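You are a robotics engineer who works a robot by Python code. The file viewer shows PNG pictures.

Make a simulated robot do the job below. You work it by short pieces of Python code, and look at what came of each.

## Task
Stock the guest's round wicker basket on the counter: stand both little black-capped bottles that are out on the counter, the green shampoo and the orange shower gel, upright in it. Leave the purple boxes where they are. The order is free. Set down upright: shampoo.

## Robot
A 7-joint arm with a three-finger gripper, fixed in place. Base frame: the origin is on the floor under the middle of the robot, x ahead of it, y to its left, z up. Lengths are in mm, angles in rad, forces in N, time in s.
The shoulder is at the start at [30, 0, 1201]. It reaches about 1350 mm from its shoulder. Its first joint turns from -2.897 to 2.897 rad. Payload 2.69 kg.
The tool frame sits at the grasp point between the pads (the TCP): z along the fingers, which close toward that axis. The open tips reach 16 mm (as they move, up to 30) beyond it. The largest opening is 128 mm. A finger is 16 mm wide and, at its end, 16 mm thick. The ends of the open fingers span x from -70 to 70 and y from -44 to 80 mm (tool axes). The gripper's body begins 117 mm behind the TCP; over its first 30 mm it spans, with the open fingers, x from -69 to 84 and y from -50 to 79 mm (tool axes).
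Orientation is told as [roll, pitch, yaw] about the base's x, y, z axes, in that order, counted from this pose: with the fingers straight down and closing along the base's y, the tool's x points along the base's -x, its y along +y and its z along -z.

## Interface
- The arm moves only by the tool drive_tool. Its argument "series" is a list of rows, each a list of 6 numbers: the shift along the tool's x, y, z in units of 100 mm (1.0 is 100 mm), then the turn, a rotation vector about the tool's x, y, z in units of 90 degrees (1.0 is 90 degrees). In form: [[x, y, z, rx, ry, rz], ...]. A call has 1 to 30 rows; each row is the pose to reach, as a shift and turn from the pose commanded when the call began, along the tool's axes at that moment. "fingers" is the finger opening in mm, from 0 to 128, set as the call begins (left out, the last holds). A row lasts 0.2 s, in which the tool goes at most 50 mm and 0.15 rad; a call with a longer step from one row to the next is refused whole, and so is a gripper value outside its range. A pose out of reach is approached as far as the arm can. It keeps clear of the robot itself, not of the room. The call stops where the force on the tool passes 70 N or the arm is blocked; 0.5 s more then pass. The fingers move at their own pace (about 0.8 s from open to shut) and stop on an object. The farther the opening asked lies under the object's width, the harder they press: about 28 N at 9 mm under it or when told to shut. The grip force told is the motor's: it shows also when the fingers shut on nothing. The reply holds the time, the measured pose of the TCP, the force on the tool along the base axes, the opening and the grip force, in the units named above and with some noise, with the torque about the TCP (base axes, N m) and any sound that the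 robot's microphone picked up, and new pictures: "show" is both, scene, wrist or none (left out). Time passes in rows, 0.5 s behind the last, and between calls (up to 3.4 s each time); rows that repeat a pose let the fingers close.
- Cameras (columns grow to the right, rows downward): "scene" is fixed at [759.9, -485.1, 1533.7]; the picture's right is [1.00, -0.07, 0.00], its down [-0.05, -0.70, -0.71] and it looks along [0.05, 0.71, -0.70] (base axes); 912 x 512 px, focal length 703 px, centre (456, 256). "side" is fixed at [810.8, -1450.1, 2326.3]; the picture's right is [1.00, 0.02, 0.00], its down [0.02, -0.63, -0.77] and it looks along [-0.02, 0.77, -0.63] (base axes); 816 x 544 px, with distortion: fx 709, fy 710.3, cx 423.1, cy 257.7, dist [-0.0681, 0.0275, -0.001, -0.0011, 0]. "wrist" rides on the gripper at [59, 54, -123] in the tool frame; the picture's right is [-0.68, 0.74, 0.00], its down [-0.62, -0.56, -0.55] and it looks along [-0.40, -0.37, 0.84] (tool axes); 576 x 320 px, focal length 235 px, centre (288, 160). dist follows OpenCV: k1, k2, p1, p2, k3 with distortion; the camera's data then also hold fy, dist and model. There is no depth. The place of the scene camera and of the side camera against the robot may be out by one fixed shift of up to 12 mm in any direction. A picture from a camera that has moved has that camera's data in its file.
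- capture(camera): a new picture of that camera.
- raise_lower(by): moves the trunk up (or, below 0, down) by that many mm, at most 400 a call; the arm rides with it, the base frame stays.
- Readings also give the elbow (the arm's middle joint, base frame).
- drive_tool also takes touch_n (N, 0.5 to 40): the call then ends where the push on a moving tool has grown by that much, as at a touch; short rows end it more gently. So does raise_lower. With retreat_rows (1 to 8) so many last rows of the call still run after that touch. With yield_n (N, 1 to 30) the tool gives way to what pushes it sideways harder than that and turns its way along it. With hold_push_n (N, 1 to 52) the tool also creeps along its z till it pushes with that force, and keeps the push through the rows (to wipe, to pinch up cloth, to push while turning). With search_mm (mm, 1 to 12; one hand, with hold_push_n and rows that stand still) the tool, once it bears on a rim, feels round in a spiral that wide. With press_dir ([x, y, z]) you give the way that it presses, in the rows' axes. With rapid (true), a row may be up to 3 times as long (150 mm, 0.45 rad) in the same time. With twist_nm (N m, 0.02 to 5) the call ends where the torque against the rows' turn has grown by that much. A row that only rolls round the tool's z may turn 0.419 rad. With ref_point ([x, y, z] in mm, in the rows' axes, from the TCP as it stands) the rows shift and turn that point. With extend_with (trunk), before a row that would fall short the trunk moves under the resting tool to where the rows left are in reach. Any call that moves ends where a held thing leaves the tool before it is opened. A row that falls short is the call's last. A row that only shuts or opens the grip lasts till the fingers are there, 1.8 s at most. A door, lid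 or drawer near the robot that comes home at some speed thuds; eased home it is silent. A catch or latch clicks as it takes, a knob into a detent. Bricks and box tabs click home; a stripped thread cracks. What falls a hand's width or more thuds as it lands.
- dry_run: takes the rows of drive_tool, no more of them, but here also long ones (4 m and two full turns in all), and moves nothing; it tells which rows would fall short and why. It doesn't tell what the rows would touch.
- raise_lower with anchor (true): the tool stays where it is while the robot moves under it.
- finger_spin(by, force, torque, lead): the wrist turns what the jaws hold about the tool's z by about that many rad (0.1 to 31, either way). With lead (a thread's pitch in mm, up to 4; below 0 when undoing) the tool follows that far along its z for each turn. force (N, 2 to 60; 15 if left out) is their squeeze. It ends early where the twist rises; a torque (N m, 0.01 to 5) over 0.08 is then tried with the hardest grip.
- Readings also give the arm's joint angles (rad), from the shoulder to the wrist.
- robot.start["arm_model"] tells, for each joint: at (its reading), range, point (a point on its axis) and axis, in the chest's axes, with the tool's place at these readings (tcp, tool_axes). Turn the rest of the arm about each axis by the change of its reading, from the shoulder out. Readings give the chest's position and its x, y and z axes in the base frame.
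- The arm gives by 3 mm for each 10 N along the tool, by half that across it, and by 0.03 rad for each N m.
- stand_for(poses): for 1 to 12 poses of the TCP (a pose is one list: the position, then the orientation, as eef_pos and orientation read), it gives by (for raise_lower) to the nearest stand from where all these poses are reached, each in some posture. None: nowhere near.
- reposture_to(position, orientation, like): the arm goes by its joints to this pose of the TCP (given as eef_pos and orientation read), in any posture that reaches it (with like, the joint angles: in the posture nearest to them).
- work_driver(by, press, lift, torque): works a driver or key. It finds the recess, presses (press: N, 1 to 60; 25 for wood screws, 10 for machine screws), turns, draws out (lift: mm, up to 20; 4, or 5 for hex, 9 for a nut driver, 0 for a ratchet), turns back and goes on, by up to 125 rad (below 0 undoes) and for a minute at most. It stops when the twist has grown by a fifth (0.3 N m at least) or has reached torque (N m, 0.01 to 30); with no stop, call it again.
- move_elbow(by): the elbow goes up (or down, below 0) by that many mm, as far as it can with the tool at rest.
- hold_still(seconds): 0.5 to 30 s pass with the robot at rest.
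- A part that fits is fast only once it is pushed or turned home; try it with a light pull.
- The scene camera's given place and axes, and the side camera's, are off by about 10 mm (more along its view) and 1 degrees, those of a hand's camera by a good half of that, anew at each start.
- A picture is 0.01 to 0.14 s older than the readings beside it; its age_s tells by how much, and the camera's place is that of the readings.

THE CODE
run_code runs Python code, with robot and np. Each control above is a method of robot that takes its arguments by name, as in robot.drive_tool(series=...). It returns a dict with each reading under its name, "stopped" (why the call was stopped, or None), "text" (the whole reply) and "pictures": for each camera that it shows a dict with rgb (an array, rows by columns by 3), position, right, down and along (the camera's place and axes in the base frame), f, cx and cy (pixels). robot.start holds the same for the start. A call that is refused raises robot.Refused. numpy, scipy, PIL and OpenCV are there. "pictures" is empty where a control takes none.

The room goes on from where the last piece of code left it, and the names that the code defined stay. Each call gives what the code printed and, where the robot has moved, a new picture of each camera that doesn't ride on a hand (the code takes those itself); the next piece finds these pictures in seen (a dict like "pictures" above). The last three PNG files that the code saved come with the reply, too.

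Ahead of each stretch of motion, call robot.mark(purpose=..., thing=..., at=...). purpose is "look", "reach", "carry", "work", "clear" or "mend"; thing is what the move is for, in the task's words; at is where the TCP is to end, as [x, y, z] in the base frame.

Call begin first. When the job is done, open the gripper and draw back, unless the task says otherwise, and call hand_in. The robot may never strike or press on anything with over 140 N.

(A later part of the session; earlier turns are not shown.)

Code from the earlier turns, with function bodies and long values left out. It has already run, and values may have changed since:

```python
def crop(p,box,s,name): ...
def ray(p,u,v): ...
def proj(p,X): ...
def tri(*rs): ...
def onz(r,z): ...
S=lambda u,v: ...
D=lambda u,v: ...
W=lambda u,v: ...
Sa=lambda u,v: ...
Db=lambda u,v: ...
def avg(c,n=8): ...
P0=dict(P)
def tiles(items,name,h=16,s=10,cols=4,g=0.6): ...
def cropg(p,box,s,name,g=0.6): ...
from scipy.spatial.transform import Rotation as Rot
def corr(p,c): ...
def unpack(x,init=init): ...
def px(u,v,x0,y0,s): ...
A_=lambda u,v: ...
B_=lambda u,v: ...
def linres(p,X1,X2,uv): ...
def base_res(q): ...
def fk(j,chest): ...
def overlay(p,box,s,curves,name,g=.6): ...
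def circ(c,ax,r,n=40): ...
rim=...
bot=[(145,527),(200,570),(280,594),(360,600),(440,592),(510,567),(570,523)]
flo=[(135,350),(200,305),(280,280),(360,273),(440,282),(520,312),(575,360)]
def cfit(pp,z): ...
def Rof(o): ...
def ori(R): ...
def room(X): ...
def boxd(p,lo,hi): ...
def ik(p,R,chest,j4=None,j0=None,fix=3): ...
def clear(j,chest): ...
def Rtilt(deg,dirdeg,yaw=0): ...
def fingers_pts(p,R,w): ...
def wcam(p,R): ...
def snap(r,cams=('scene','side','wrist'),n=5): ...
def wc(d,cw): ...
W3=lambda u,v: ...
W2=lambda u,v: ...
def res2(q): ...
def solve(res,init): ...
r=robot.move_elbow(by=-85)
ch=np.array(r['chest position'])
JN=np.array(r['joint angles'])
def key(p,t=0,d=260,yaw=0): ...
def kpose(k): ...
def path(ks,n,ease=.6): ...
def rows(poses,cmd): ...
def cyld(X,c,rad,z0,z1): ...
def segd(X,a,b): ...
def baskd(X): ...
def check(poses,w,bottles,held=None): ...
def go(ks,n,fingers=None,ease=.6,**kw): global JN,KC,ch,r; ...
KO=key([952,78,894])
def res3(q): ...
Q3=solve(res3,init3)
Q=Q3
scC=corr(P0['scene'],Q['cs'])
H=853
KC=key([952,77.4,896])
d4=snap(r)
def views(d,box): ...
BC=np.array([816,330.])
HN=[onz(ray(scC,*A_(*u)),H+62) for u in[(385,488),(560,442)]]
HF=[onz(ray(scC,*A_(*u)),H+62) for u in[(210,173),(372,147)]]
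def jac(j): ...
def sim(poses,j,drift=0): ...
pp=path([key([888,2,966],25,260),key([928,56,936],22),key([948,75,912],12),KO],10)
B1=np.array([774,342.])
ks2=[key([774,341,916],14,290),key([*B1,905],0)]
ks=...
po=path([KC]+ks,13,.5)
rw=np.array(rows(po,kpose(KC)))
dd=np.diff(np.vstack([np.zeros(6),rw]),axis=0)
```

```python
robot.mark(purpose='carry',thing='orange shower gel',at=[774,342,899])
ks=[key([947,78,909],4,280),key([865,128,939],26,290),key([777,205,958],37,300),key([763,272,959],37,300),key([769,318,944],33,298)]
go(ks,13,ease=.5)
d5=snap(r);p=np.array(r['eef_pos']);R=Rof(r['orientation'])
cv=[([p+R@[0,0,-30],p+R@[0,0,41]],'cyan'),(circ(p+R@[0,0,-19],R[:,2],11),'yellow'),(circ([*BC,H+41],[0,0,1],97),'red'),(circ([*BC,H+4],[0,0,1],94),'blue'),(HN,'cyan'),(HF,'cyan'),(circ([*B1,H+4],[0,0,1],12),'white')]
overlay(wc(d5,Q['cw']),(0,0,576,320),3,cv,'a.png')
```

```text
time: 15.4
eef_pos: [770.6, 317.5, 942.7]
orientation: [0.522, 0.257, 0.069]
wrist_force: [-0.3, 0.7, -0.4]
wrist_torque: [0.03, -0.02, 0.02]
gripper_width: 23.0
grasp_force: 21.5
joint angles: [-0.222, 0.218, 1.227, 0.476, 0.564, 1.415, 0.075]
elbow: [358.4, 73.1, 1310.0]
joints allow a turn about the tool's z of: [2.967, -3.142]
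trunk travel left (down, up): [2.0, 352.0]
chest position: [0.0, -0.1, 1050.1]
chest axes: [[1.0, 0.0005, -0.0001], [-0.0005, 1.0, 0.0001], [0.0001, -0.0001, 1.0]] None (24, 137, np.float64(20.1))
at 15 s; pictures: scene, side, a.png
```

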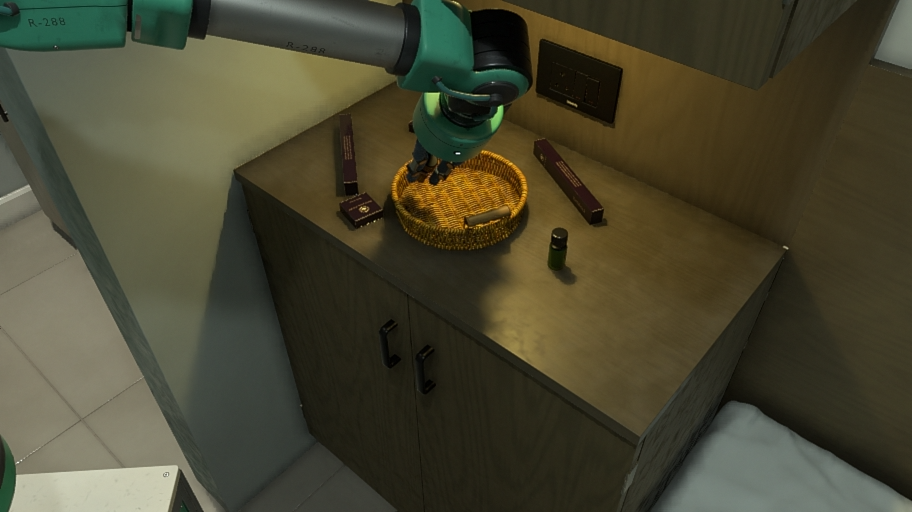

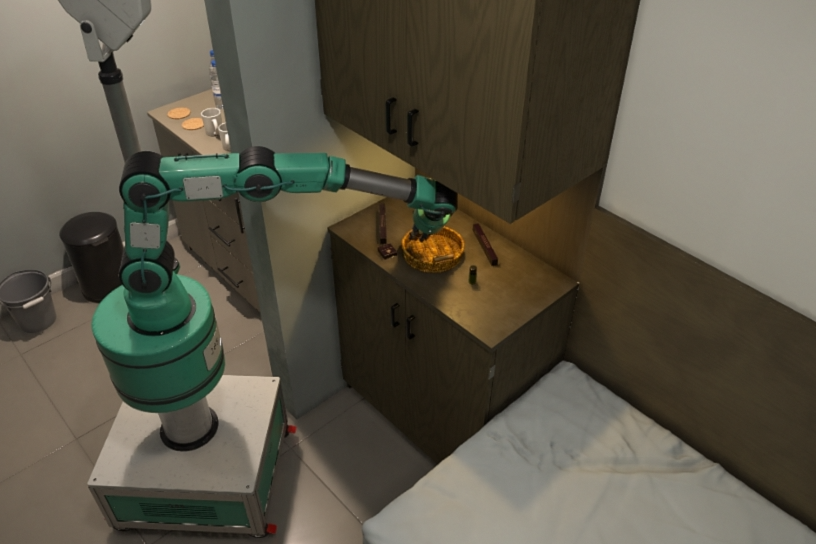

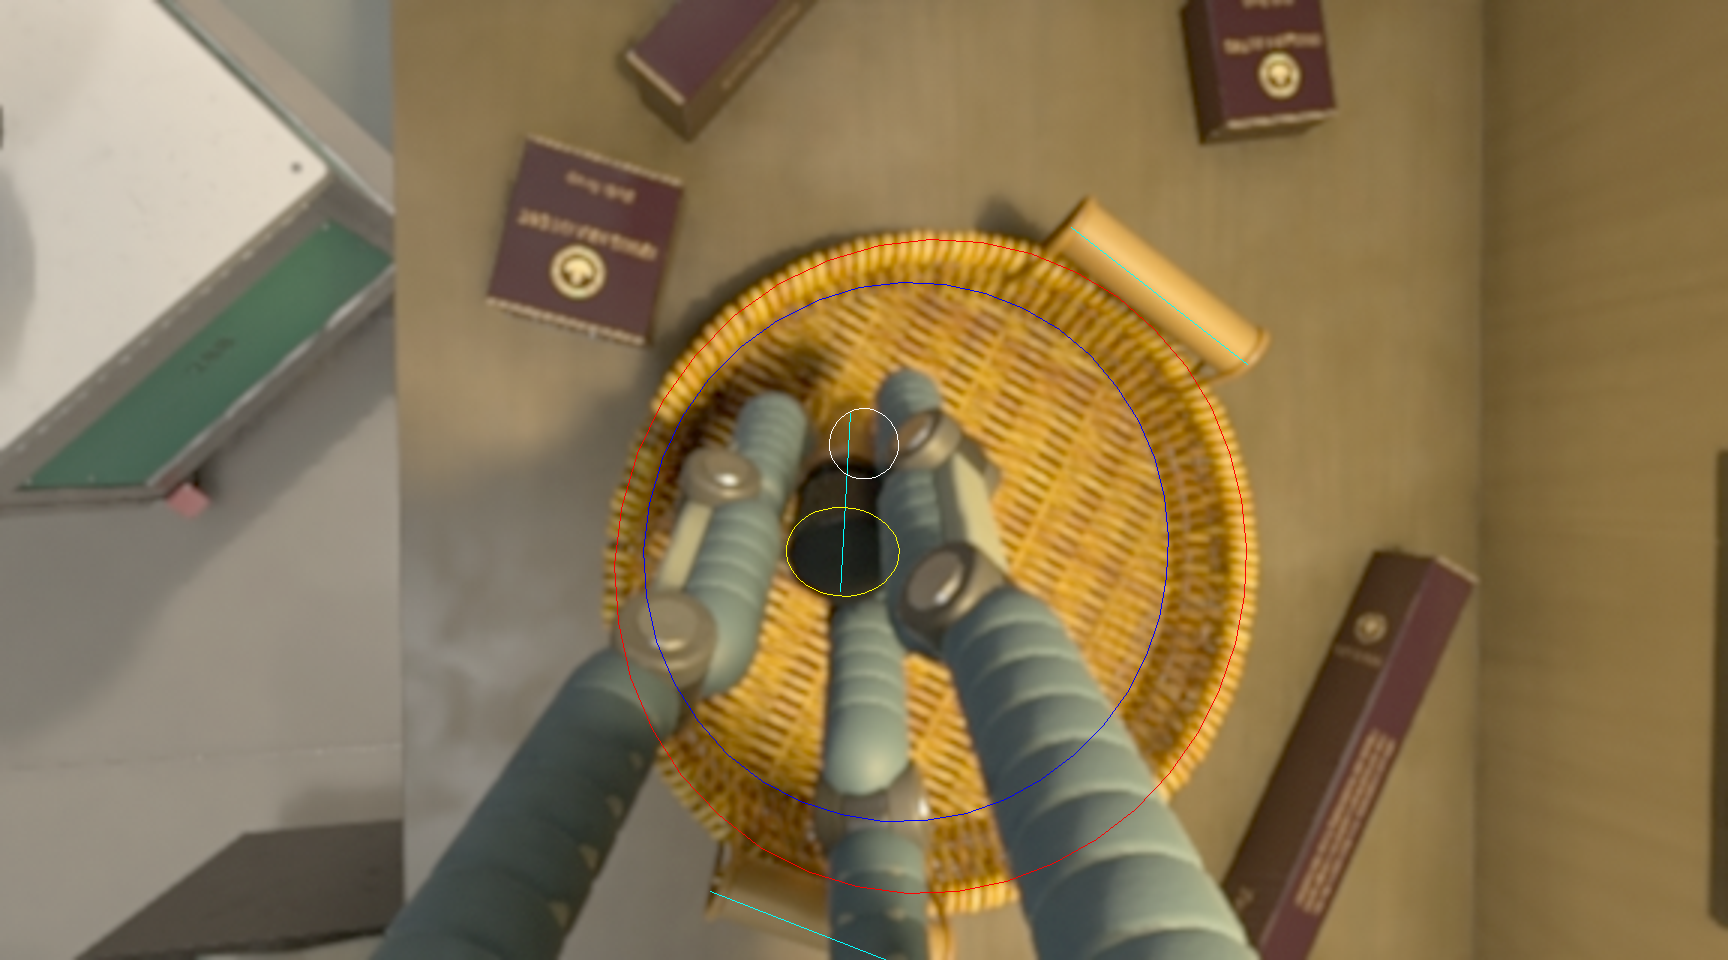

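```python
from scipy.ndimage import map_coordinates,gaussian_filter
def ortho(p,xs,ys,z):
    X,Y=np.meshgrid(xs,ys);d=np.stack([X,Y,np.full_like(X,z)],-1)-p['position']
    u=p['cx']+p['f']*(d@p['right'])/(d@p['along']);v=p['cy']+p['f']*(d@p['down'])/(d@p['along'])
    return map_coordinates(p['rgb'][...,:2].mean(-1),[v,u],order=3)
w5=wc(d5,Q['cw']);xs=np.arange(810,870,.5);ys=np.arange(335,390,.5)
def ncc(a,b,s1,s2):
    a=gaussian_filter(a,s1)-gaussian_filter(a,s2);b=gaussian_filter(b,s1)-gaussian_filter(b,s2);return round(float((a*b).sum()/np.sqrt((a*a).sum()*(b*b).sum())),2)
print([(z,ncc(ortho(scC,xs,ys,z),ortho(w5,xs,ys,z),1,12),ncc(ortho(scC,xs,ys,z),ortho(w5,xs,ys,z),4,16)) for z in range(848,872)])
ks=[key([774,338,924],21,298),key([774,342,911],9,298),key([*B1,905],0)]
po=path([KC]+ks,7,.5);check(po,23,[Q['g']],held=41)
print([(j[3].round(2).item(),clear(j,ch)[0]) for j in sim(po,JN,.01)])
jl,e=ik(*kpose(KC),ch,.12,JN);print(jl,fk(jl,ch)[0][3]);print([(j[3].round(2).item(),clear(j,ch)[0]) for j in sim(po,jl,.01)])
```

```text
[(848, -0.02, 0.24), (849, 0.04, 0.26), (850, 0.18, 0.27), (851, 0.22, 0.28), (852, 0.09, 0.27), (853, -0.02, 0.25), (854, 0.03, 0.22), (855, 0.14, 0.19), (856, 0.12, 0.16), (857, -0.02, 0.15), (858, -0.06, 0.14), (859, 0.09, 0.14), (860, 0.19, 0.14), (861, 0.09, 0.12), (862, -0.09, 0.1), (863, -0.07, 0.09), (864, 0.08, 0.1), (865, 0.12, 0.09), (866, -0.01, 0.08), (867, -0.08, 0.08), (868, 0.04, 0.1), (869, 0.16, 0.09), (870, 0.09, 0.08), (871, -0.04, 0.08)]
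[771. 325. 939.] tilt 30 j3 1.45 cup (30, 129) 15 bot [157] bask 23 low 44
[773. 333. 931.] tilt 26 j3 1.45 cup (28, 119) 13 bot [160] bask 21 low 36
[774. 338. 924.] tilt 21 j3 1.46 cup (25, 108) 10 bot [165] bask 20 low 27
[774. 341. 916.] tilt 15 j3 1.47 cup (24, 97) 7 bot [169] bask 20 low 18
[774. 342. 911.] tilt 9 j3 1.48 cup (23, 86) 6 bot [173] bask 21 low 12
[774. 342. 907.] tilt 4 j3 1.49 cup (24, 78) 2 bot [176] bask 20 low 8
[774. 342. 905.] tilt 0 j3 1.5 cup (26, 72) 1 bot [178] bask 19 low 6
[(0.49, 20), (0.49, 17), (0.51, 14), (0.53, 12), (0.54, 11), (0.56, 7), (0.57, 5)]
[-0.223  0.203  1.471  0.12   0.554  1.525  0.146] [ 346.965   71.693 1247.312]
[(0.13, 31), (0.13, 28), (0.14, 26), (0.16, 24), (0.17, 23), (0.18, 23), (0.19, 24)]
at 15 s; pictures: none, as the robot has not moved
```

```python
r=robot.move_elbow(by=-60);JN=np.array(r['joint angles']);print(r['eef_pos'],JN,r['stopped'])
if JN[3]<.25 and r['stopped'] is None:
    go([key([774,338,924],21,298),key([774,342,912],9,298),key([*B1,906],0)],7,ease=.5)
    if r['stopped'] is None and np.linalg.norm(r['wrist_force'])<3 and clear(JN,ch)[0]>10:
        go([key([*B1,892],0)],7,ease=0,touch_n=2.5)
    d6=snap(r);views(d6,(360,100,540,280))
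```

```text
[769.9, 318.5, 943.1] [-0.222  0.202  1.442  0.168  0.555  1.51   0.136] None
time: 18.5
eef_pos: [774.7, 343.0, 906.8]
orientation: [0.004, -0.002, 0.003]
wrist_force: [0.4, -0.3, 0.0]
wrist_torque: [0.0, -0.01, -0.02]
gripper_width: 23.0
grasp_force: 21.7
joint angles: [-0.429, 0.147, 1.466, 0.204, 0.003, 1.321, 0.428]
elbow: [314.8, 129.6, 1263.9]
joints allow a turn about the tool's z of: [2.443, -3.316]
trunk travel left (down, up): [2.0, 352.0]
chest position: [0.1, -0.0, 1050.1]
chest axes: [[1.0, 0.0005, -0.0002], [-0.0005, 1.0, 0.0], [0.0002, 0.0, 1.0]] None (23, 72, np.float64(14.1))
time: 20.1
eef_pos: [774.4, 343.0, 898.7]
orientation: [0.006, 0.0, 0.003]
wrist_force: [-0.5, 0.0, 2.0]
wrist_torque: [-0.02, 0.02, 0.03]
gripper_width: 23.0
grasp_force: 21.1
joint angles: [-0.429, 0.155, 1.464, 0.206, 0.003, 1.312, 0.428]
elbow: [316.9, 133.0, 1265.0]
joints allow a turn about the tool's z of: [2.443, -3.316]
trunk travel left (down, up): [2.0, 352.0]
chest position: [-0.1, -0.0, 1050.1]
chest axes: [[1.0, 0.0005, 0.0], [-0.0005, 1.0, 0.0], [0.0, 0.0, 1.0]]
stopped in row 5: the force on the tool changed by as much as was asked; the commanded pose now lies on the row's line, as far along as the tool got stopped in row 5: the force on the tool changed by as much as was asked; the commanded pose now lies on the row's line, as far along as the tool got (28, 71, np.float64(14.6))
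at 20 s; pictures: scene, side, a.png, b.png
```

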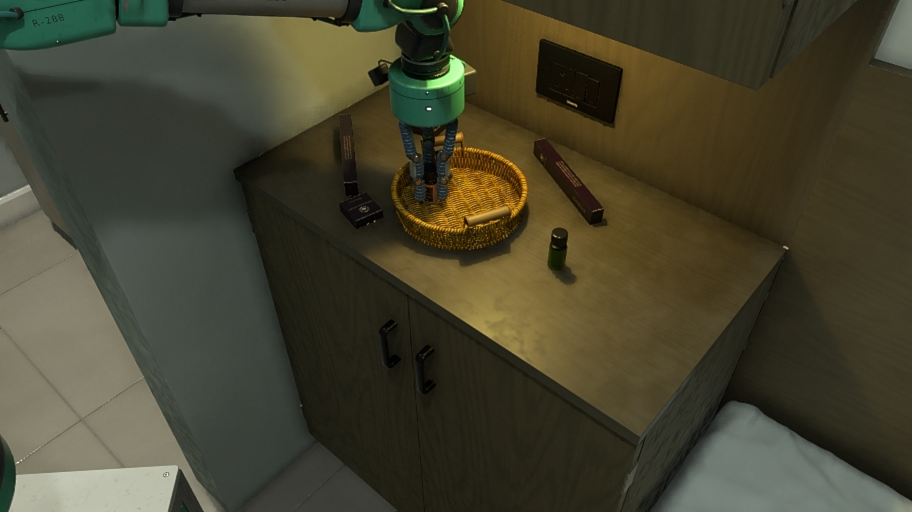

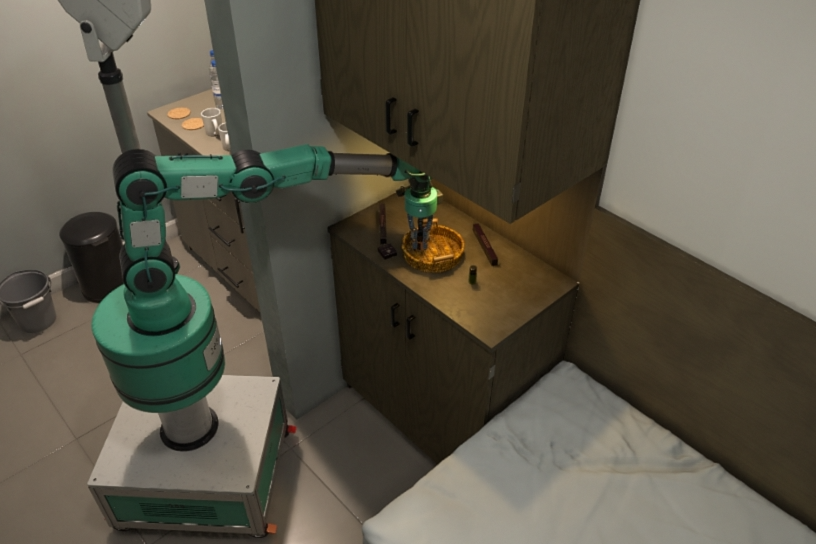

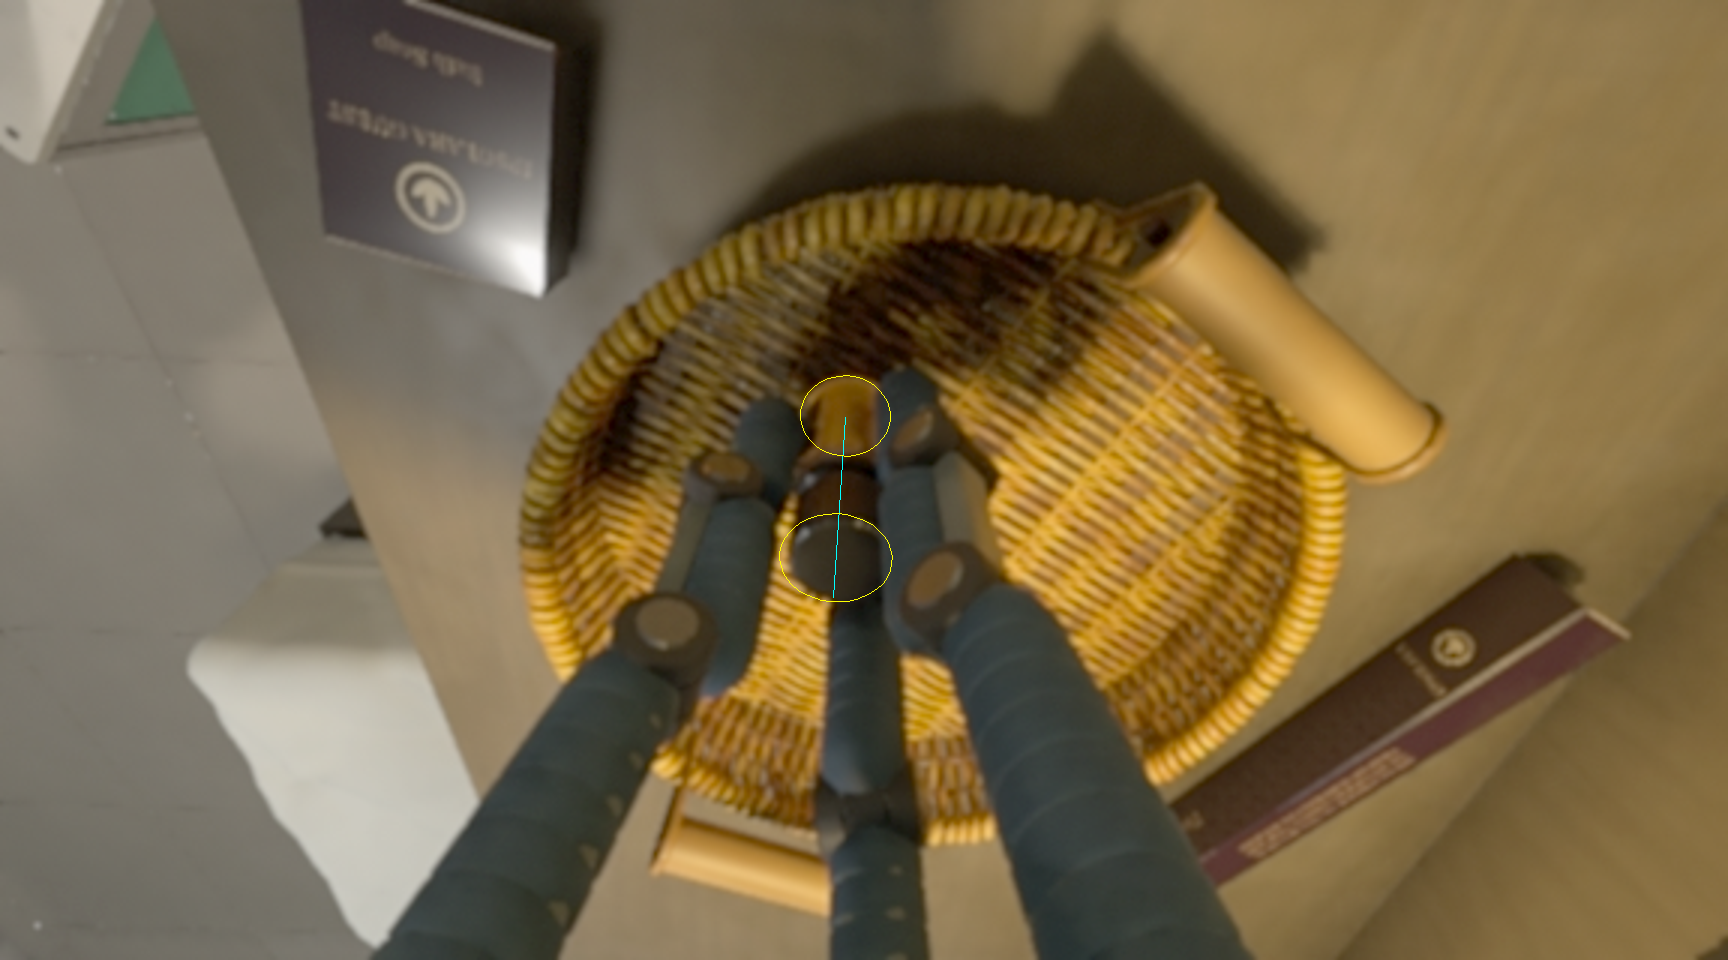

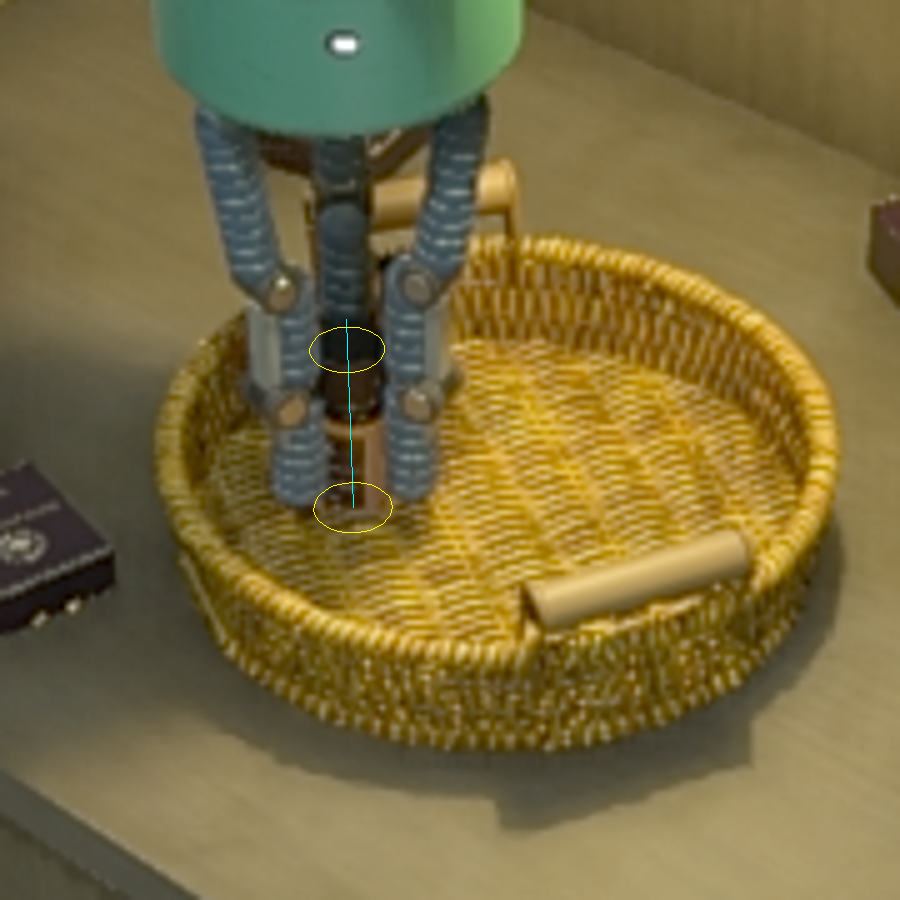

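```python
w6=wc(d6,Q['cw'])
print(tri(ray(scC,*A_(385,488)),ray(w6,*W3(668,845))),tri(ray(scC,*A_(210,173)),ray(w6,*W3(1170,235)),ray(w5,*W3(1072,224))),tri(ray(scC,*A_(372,147)),ray(w6,*W3(1392,436)),ray(w5,*W3(1244,351))))
KC=key([774.4,343,898.3]);OB=np.array([774.4,343])
KG=key([942.5,196.3,894])
ks=[key([775,342,912],11,295),key([778,334,936],27,295),key([815,312,958],37,290),key([890,285,962],38,280),key([935,225,955],35,275),key([943,193,930],24,272),key([942.5,195,908],11,272),KG]
po=path([KC]+ks,20,.4);check(po,54,[OB,Q['g']])
print([(j[3].round(2).item(),clear(j,ch)[0]) for j in sim(po,JN,.008)])
def steps(po):
    rw=np.array(rows(po,kpose(KC)));dd=np.diff(np.vstack([np.zeros(6),rw]),axis=0);print((np.linalg.norm(dd[:,:3],axis=1)*100).max(),(np.linalg.norm(dd[:,3:],axis=1)*1.571).max(),robot.dry_run(series=rw.tolist())['text'])
steps(po)
```

```text
(array([820.9, 231.1, 910.8]), [0.9, 0.9]) (array([766.9, 422.1, 909.1]), [1.0, 1.2, 2.0]) (array([830.4, 436.4, 907.9]), [1.5, 0.9, 0.9])
[775. 343. 903.] tilt 4 j3 1.49 cup (28, 79) 5 bot [12, 160] bask 6 low 18
[775. 342. 909.] tilt 9 j3 1.49 cup (25, 87) 8 bot [11, 157] bask 9 low 22
[775. 341. 917.] tilt 15 j3 1.48 cup (23, 97) 7 bot [12, 153] bask 9 low 27
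[776. 339. 926.] tilt 21 j3 1.46 cup (24, 109) 9 bot [11, 149] bask 9 low 34
[778. 334. 935.] tilt 27 j3 1.45 cup (25, 120) 10 bot [12, 144] bask 14 low 42
[787. 327. 946.] tilt 32 j3 1.43 cup (27, 133) 12 bot [13, 133] bask 28 low 52
[807. 316. 956.] tilt 36 j3 1.38 cup (29, 148) 14 bot [18, 115] bask 47 low 61
[829. 307. 959.] tilt 38 j3 1.31 cup (31, 157) 16 bot [30, 96] bask 39 low 65
[856. 299. 961.] tilt 38 j3 1.25 cup (31, 159) 16 bot [50, 79] bask 26 low 68
[882. 289. 962.] tilt 38 j3 1.2 cup (29, 163) 16 bot [75, 64] bask 22 low 69
[903. 274. 962.] tilt 38 j3 1.15 cup (29, 169) 16 bot [101, 48] bask 20 low 70
[922. 250. 959.] tilt 37 j3 1.1 cup (29, 177) 16 bot [130, 30] bask 4 low 68
[934. 228. 956.] tilt 35 j3 1.08 cup (29, 184) 16 bot [154, 17] bask 16 low 65
[940. 208. 947.] tilt 32 j3 1.08 cup (29, 185) 16 bot [172, 8] bask 33 low 57
[943. 194. 934.] tilt 26 j3 1.08 cup (29, 182) 15 bot [180, 11] bask 47 low 45
[943. 193. 923.] tilt 20 j3 1.08 cup (29, 173) 14 bot [181, 12] bask 46 low 35
[943. 194. 913.] tilt 14 j3 1.07 cup (30, 164) 16 bot [179, 11] bask 44 low 26
[942. 195. 905.] tilt 9 j3 1.05 cup (33, 155) 9 bot [178, 10] bask 42 low 20
[942. 196. 899.] tilt 4 j3 1.04 cup (36, 147) 8 bot [177, 12] bask 43 low 15
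[942. 196. 894.] tilt 0 j3 1.03 cup (39, 139) 6 bot [176, 13] bask 42 low 11
[(0.21, 26), (0.22, 23), (0.23, 21), (0.23, 21), (0.24, 23), (0.24, 24), (0.22, 27), (0.2, 29), (0.18, 30), (0.15, 29), (0.14, 29), (0.13, 29), (0.12, 29), (0.13, 29), (0.14, 30), (0.15, 29), (0.16, 30), (0.17, 32), (0.17, 35), (0.18, 37)]
30.454856149288258 0.10868028993777125 every row is in reach
at 20 s; pictures: scene, side
```

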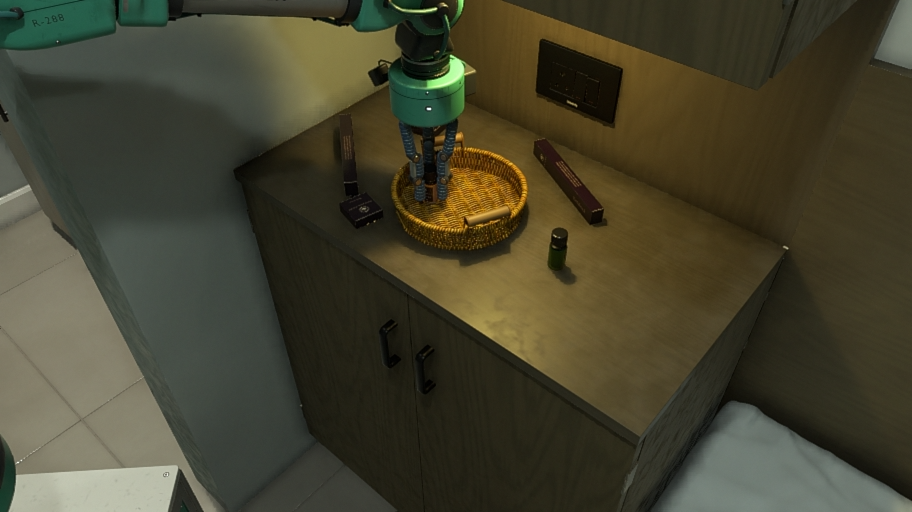

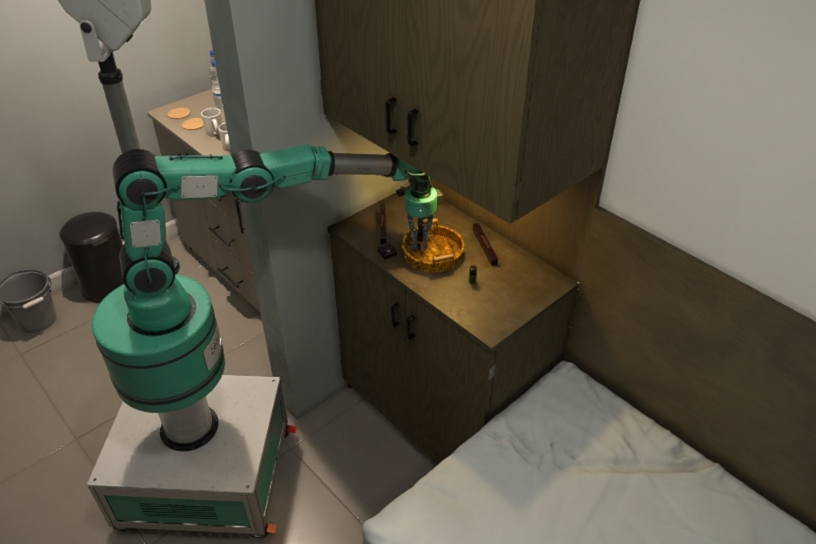

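```python
HN=[onz(ray(scC,*A_(*u)),911) for u in[(385,488),(560,442)]];HF=[onz(ray(scC,*A_(*u)),910) for u in[(210,173),(372,147)]]
robot.mark(purpose='clear',thing='orange shower gel',at=[830,315,960])
r=robot.drive_tool(series=[[0]*6],fingers=51);print(r['gripper_width'],r['wrist_force'],r['eef_pos'],r['joint angles'])
if r['gripper_width']>48:
    go([key([775.5,342,912],11,295),key([779,335,936],27,295),key([830,315,960],38,290)],9,ease=.3)
    d7=snap(r);views(d7,(360,100,600,300))
    ks=[key([900,295,964],38,280),key([942,232,958],36,275),key([943,193,930],24,272),key([942.5,195,908],11,272),KG]
    po=path([KC]+ks,13,.4);check(po,66,[OB,Q['g']]);steps(po)
    print([(j[3].round(2).item(),clear(j,ch)[0]) for j in sim(po,JN,.008)])
```

```text
51.5 [-0.5, 0.3, -1.2] [774.5, 342.9, 896.0] [-0.429, 0.157, 1.466, 0.208, 0.003, 1.309, 0.428]
time: 23.4
eef_pos: [829.5, 312.5, 957.6]
orientation: [0.635, 0.212, 0.075]
wrist_force: [0.8, 0.2, 0.4]
wrist_torque: [-0.01, 0.01, -0.03]
gripper_width: 51.5
grasp_force: 0.0
joint angles: [-0.173, 0.344, 1.262, 0.201, 0.656, 1.492, 0.061]
elbow: [390.3, 63.4, 1255.0]
joints allow a turn about the tool's z of: [2.967, -2.967]
trunk travel left (down, up): [2.0, 352.0]
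chest position: [0.2, 0.1, 1050.2]
chest axes: [[1.0, 0.0005, -0.0003], [-0.0005, 1.0, -0.0001], [0.0003, 0.0001, 1.0]] None (30, 154, np.float64(13.5))
[847. 314. 962.] tilt 38 j3 1.25 cup (30, 154) 15 bot [35, 86] bask 29 low 65
[867. 309. 963.] tilt 38 j3 1.21 cup (29, 156) 15 bot [51, 77] bask 21 low 68
[887. 302. 964.] tilt 38 j3 1.16 cup (28, 159) 15 bot [71, 69] bask 22 low 69
[906. 291. 964.] tilt 38 j3 1.12 cup (27, 164) 14 bot [92, 59] bask 31 low 70
[925. 269. 963.] tilt 37 j3 1.07 cup (27, 172) 15 bot [119, 44] bask 13 low 69
[940. 243. 960.] tilt 37 j3 1.04 cup (28, 181) 16 bot [147, 32] bask 16 low 67
[942. 220. 954.] tilt 35 j3 1.06 cup (29, 186) 16 bot [164, 20] bask 29 low 62
[943. 199. 940.] tilt 29 j3 1.08 cup (30, 184) 15 bot [176, 15] bask 47 low 50
[943. 193. 927.] tilt 23 j3 1.08 cup (29, 177) 14 bot [178, 18] bask 46 low 38
[943. 194. 916.] tilt 16 j3 1.07 cup (30, 166) 15 bot [177, 18] bask 44 low 28
[942. 195. 906.] tilt 10 j3 1.06 cup (32, 156) 10 bot [175, 16] bask 42 low 21
[942. 196. 899.] tilt 4 j3 1.04 cup (36, 147) 8 bot [174, 18] bask 41 low 15
[942. 196. 894.] tilt 0 j3 1.03 cup (39, 139) 6 bot [173, 19] bask 40 low 12
30.327278983300886 0.11426780395631309 every row is in reach
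[(0.19, 29), (0.17, 29), (0.16, 28), (0.15, 27), (0.13, 27), (0.13, 28), (0.14, 29), (0.15, 30), (0.16, 28), (0.17, 29), (0.18, 31), (0.19, 34), (0.19, 36)]
at 23 s; pictures: scene, side, a.png, b.png
```

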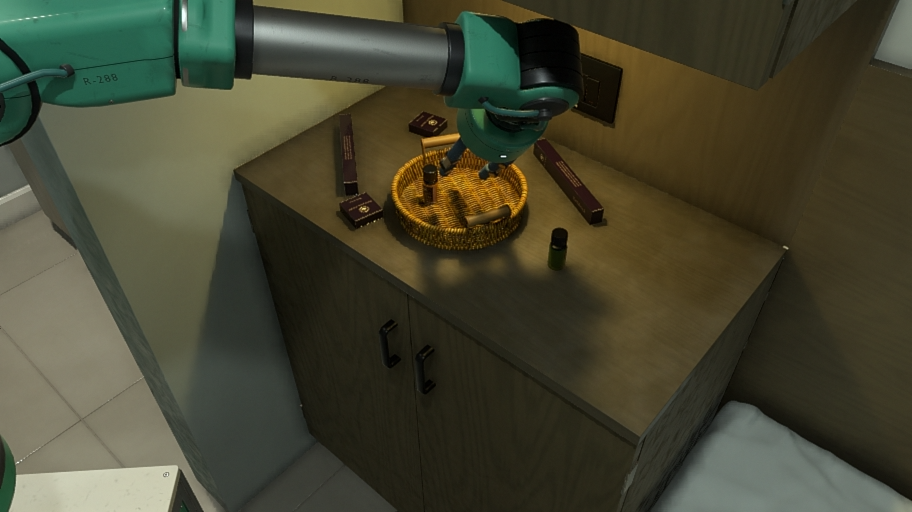

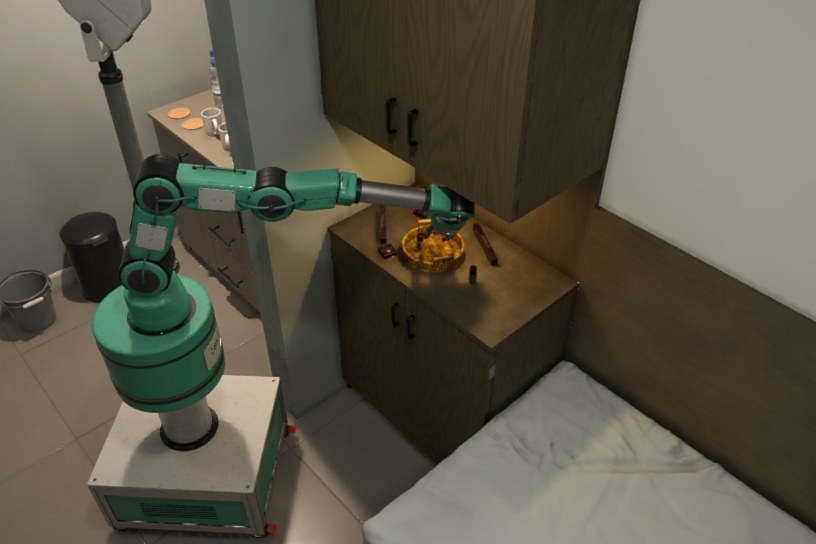

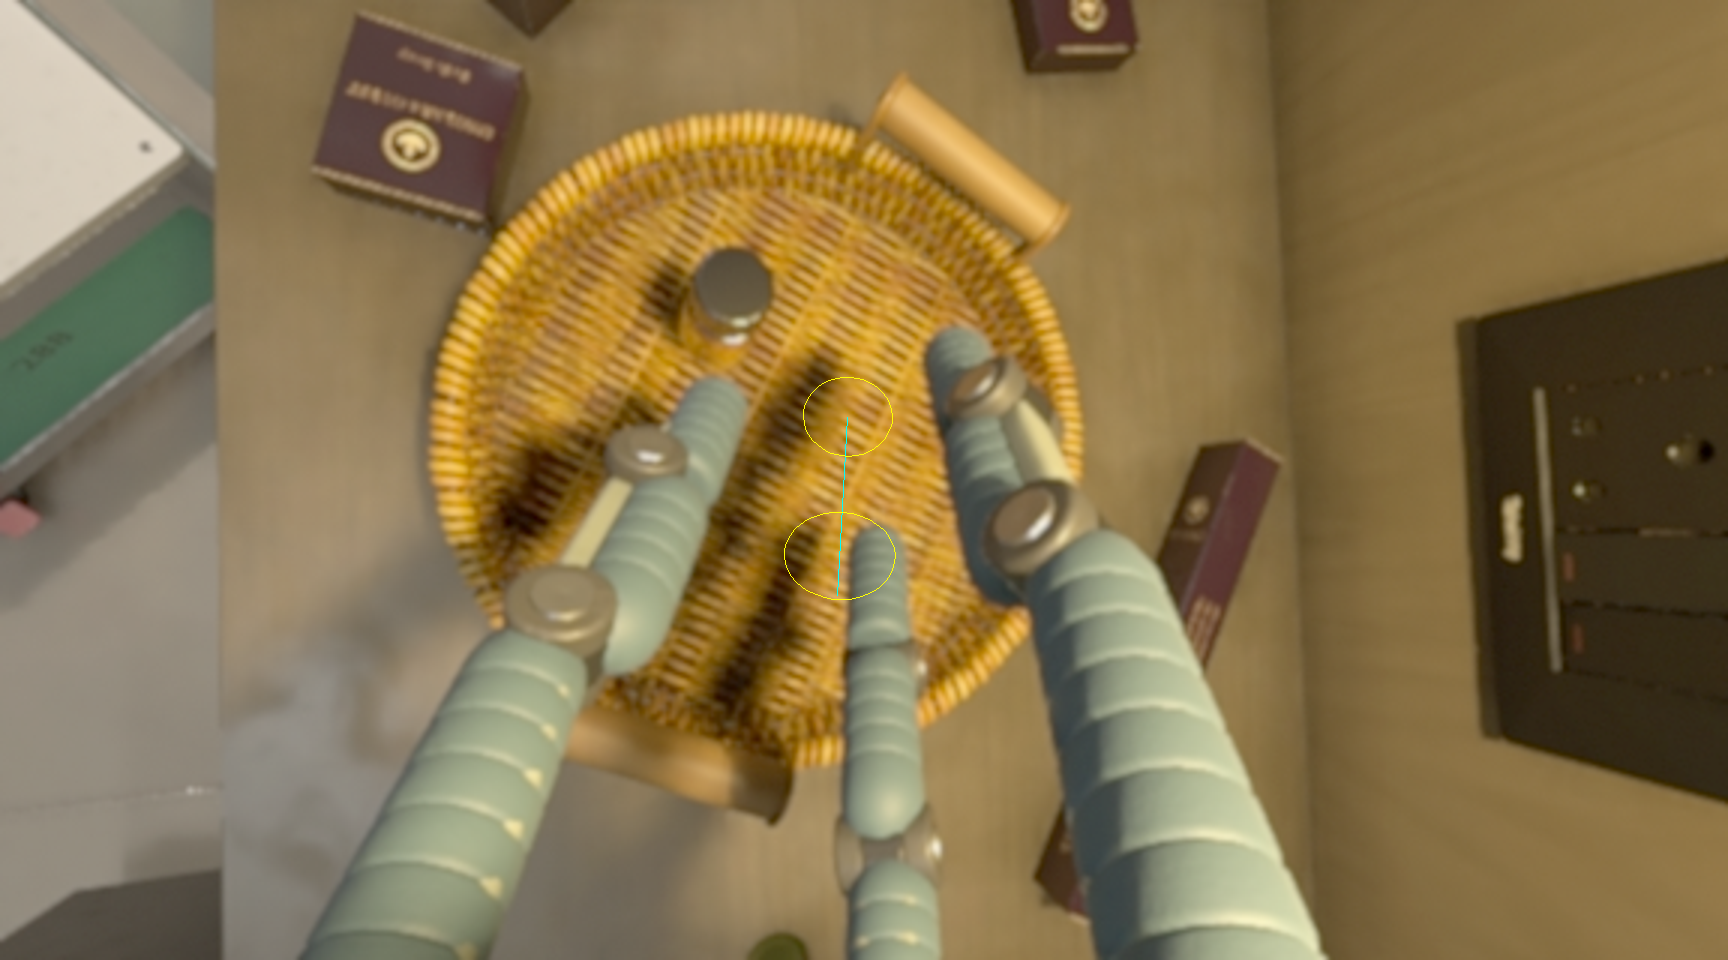

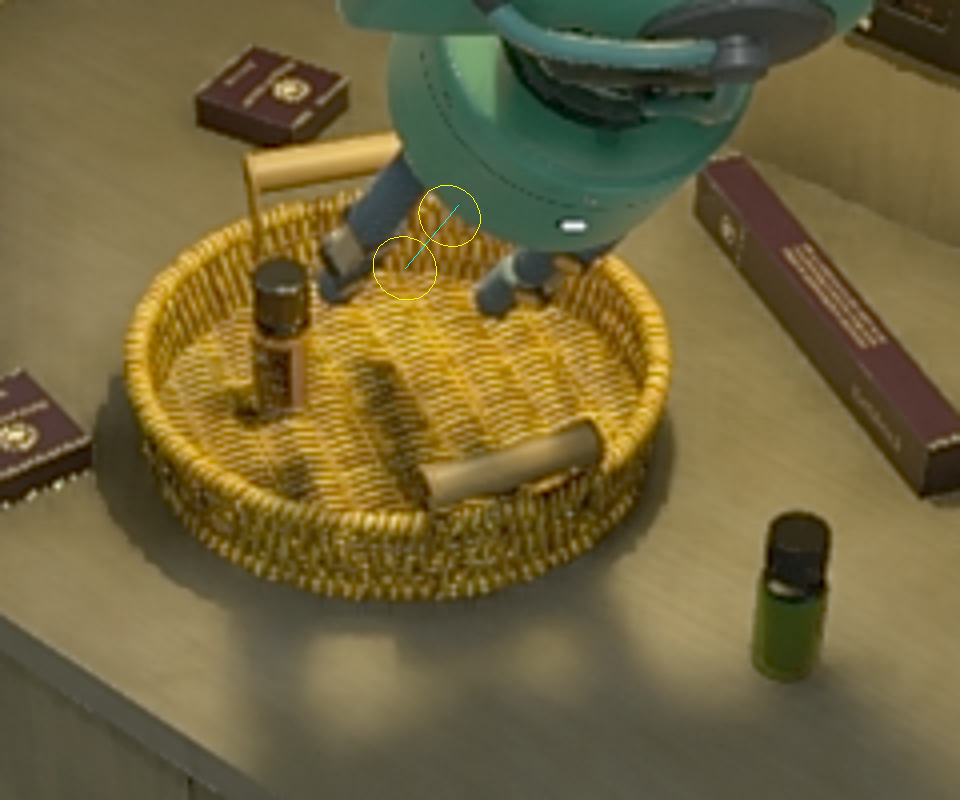

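```python
KC=key([829.9,314.3,957.7],38,290)
robot.mark(purpose='reach',thing='green shampoo',at=[942.5,196.3,894])
go([key([902,297,965],38,280),key([944,234,959],36,275),key([943,193,930],24,272),key([942.5,195,908],11,272),KG],13,fingers=66,ease=.4)
d8=snap(r);views(d8,(470,160,650,340))
w8=wc(d8,Q['cw']);print(proj(w8,[*Q['g'],H+60])*3+1,Rof(r['orientation']).T@(d8['wrist']['position']-r['eef_pos']))
```

```text
time: 26.6
eef_pos: [942.0, 194.8, 894.9]
orientation: [0.004, -0.003, 0.001]
wrist_force: [0.5, -0.1, -0.5]
wrist_torque: [0.01, -0.01, 0.01]
gripper_width: 66.3
grasp_force: 0.1
joint angles: [-0.209, 0.572, 1.014, 0.183, 0.002, 1.367, 0.209]
elbow: [444.4, 91.1, 1235.4]
joints allow a turn about the tool's z of: [2.793, -3.142]
trunk travel left (down, up): [2.0, 352.0]
chest position: [0.2, -0.1, 1050.1]
chest axes: [[1.0, 0.0005, -0.0003], [-0.0005, 1.0, 0.0001], [0.0003, -0.0001, 1.0]] None (35, 140, np.float64(11.4))
[851.971 552.748] [  58.181   54.345 -121.559]
at 27 s; pictures: scene, side, a.png, b.png
```

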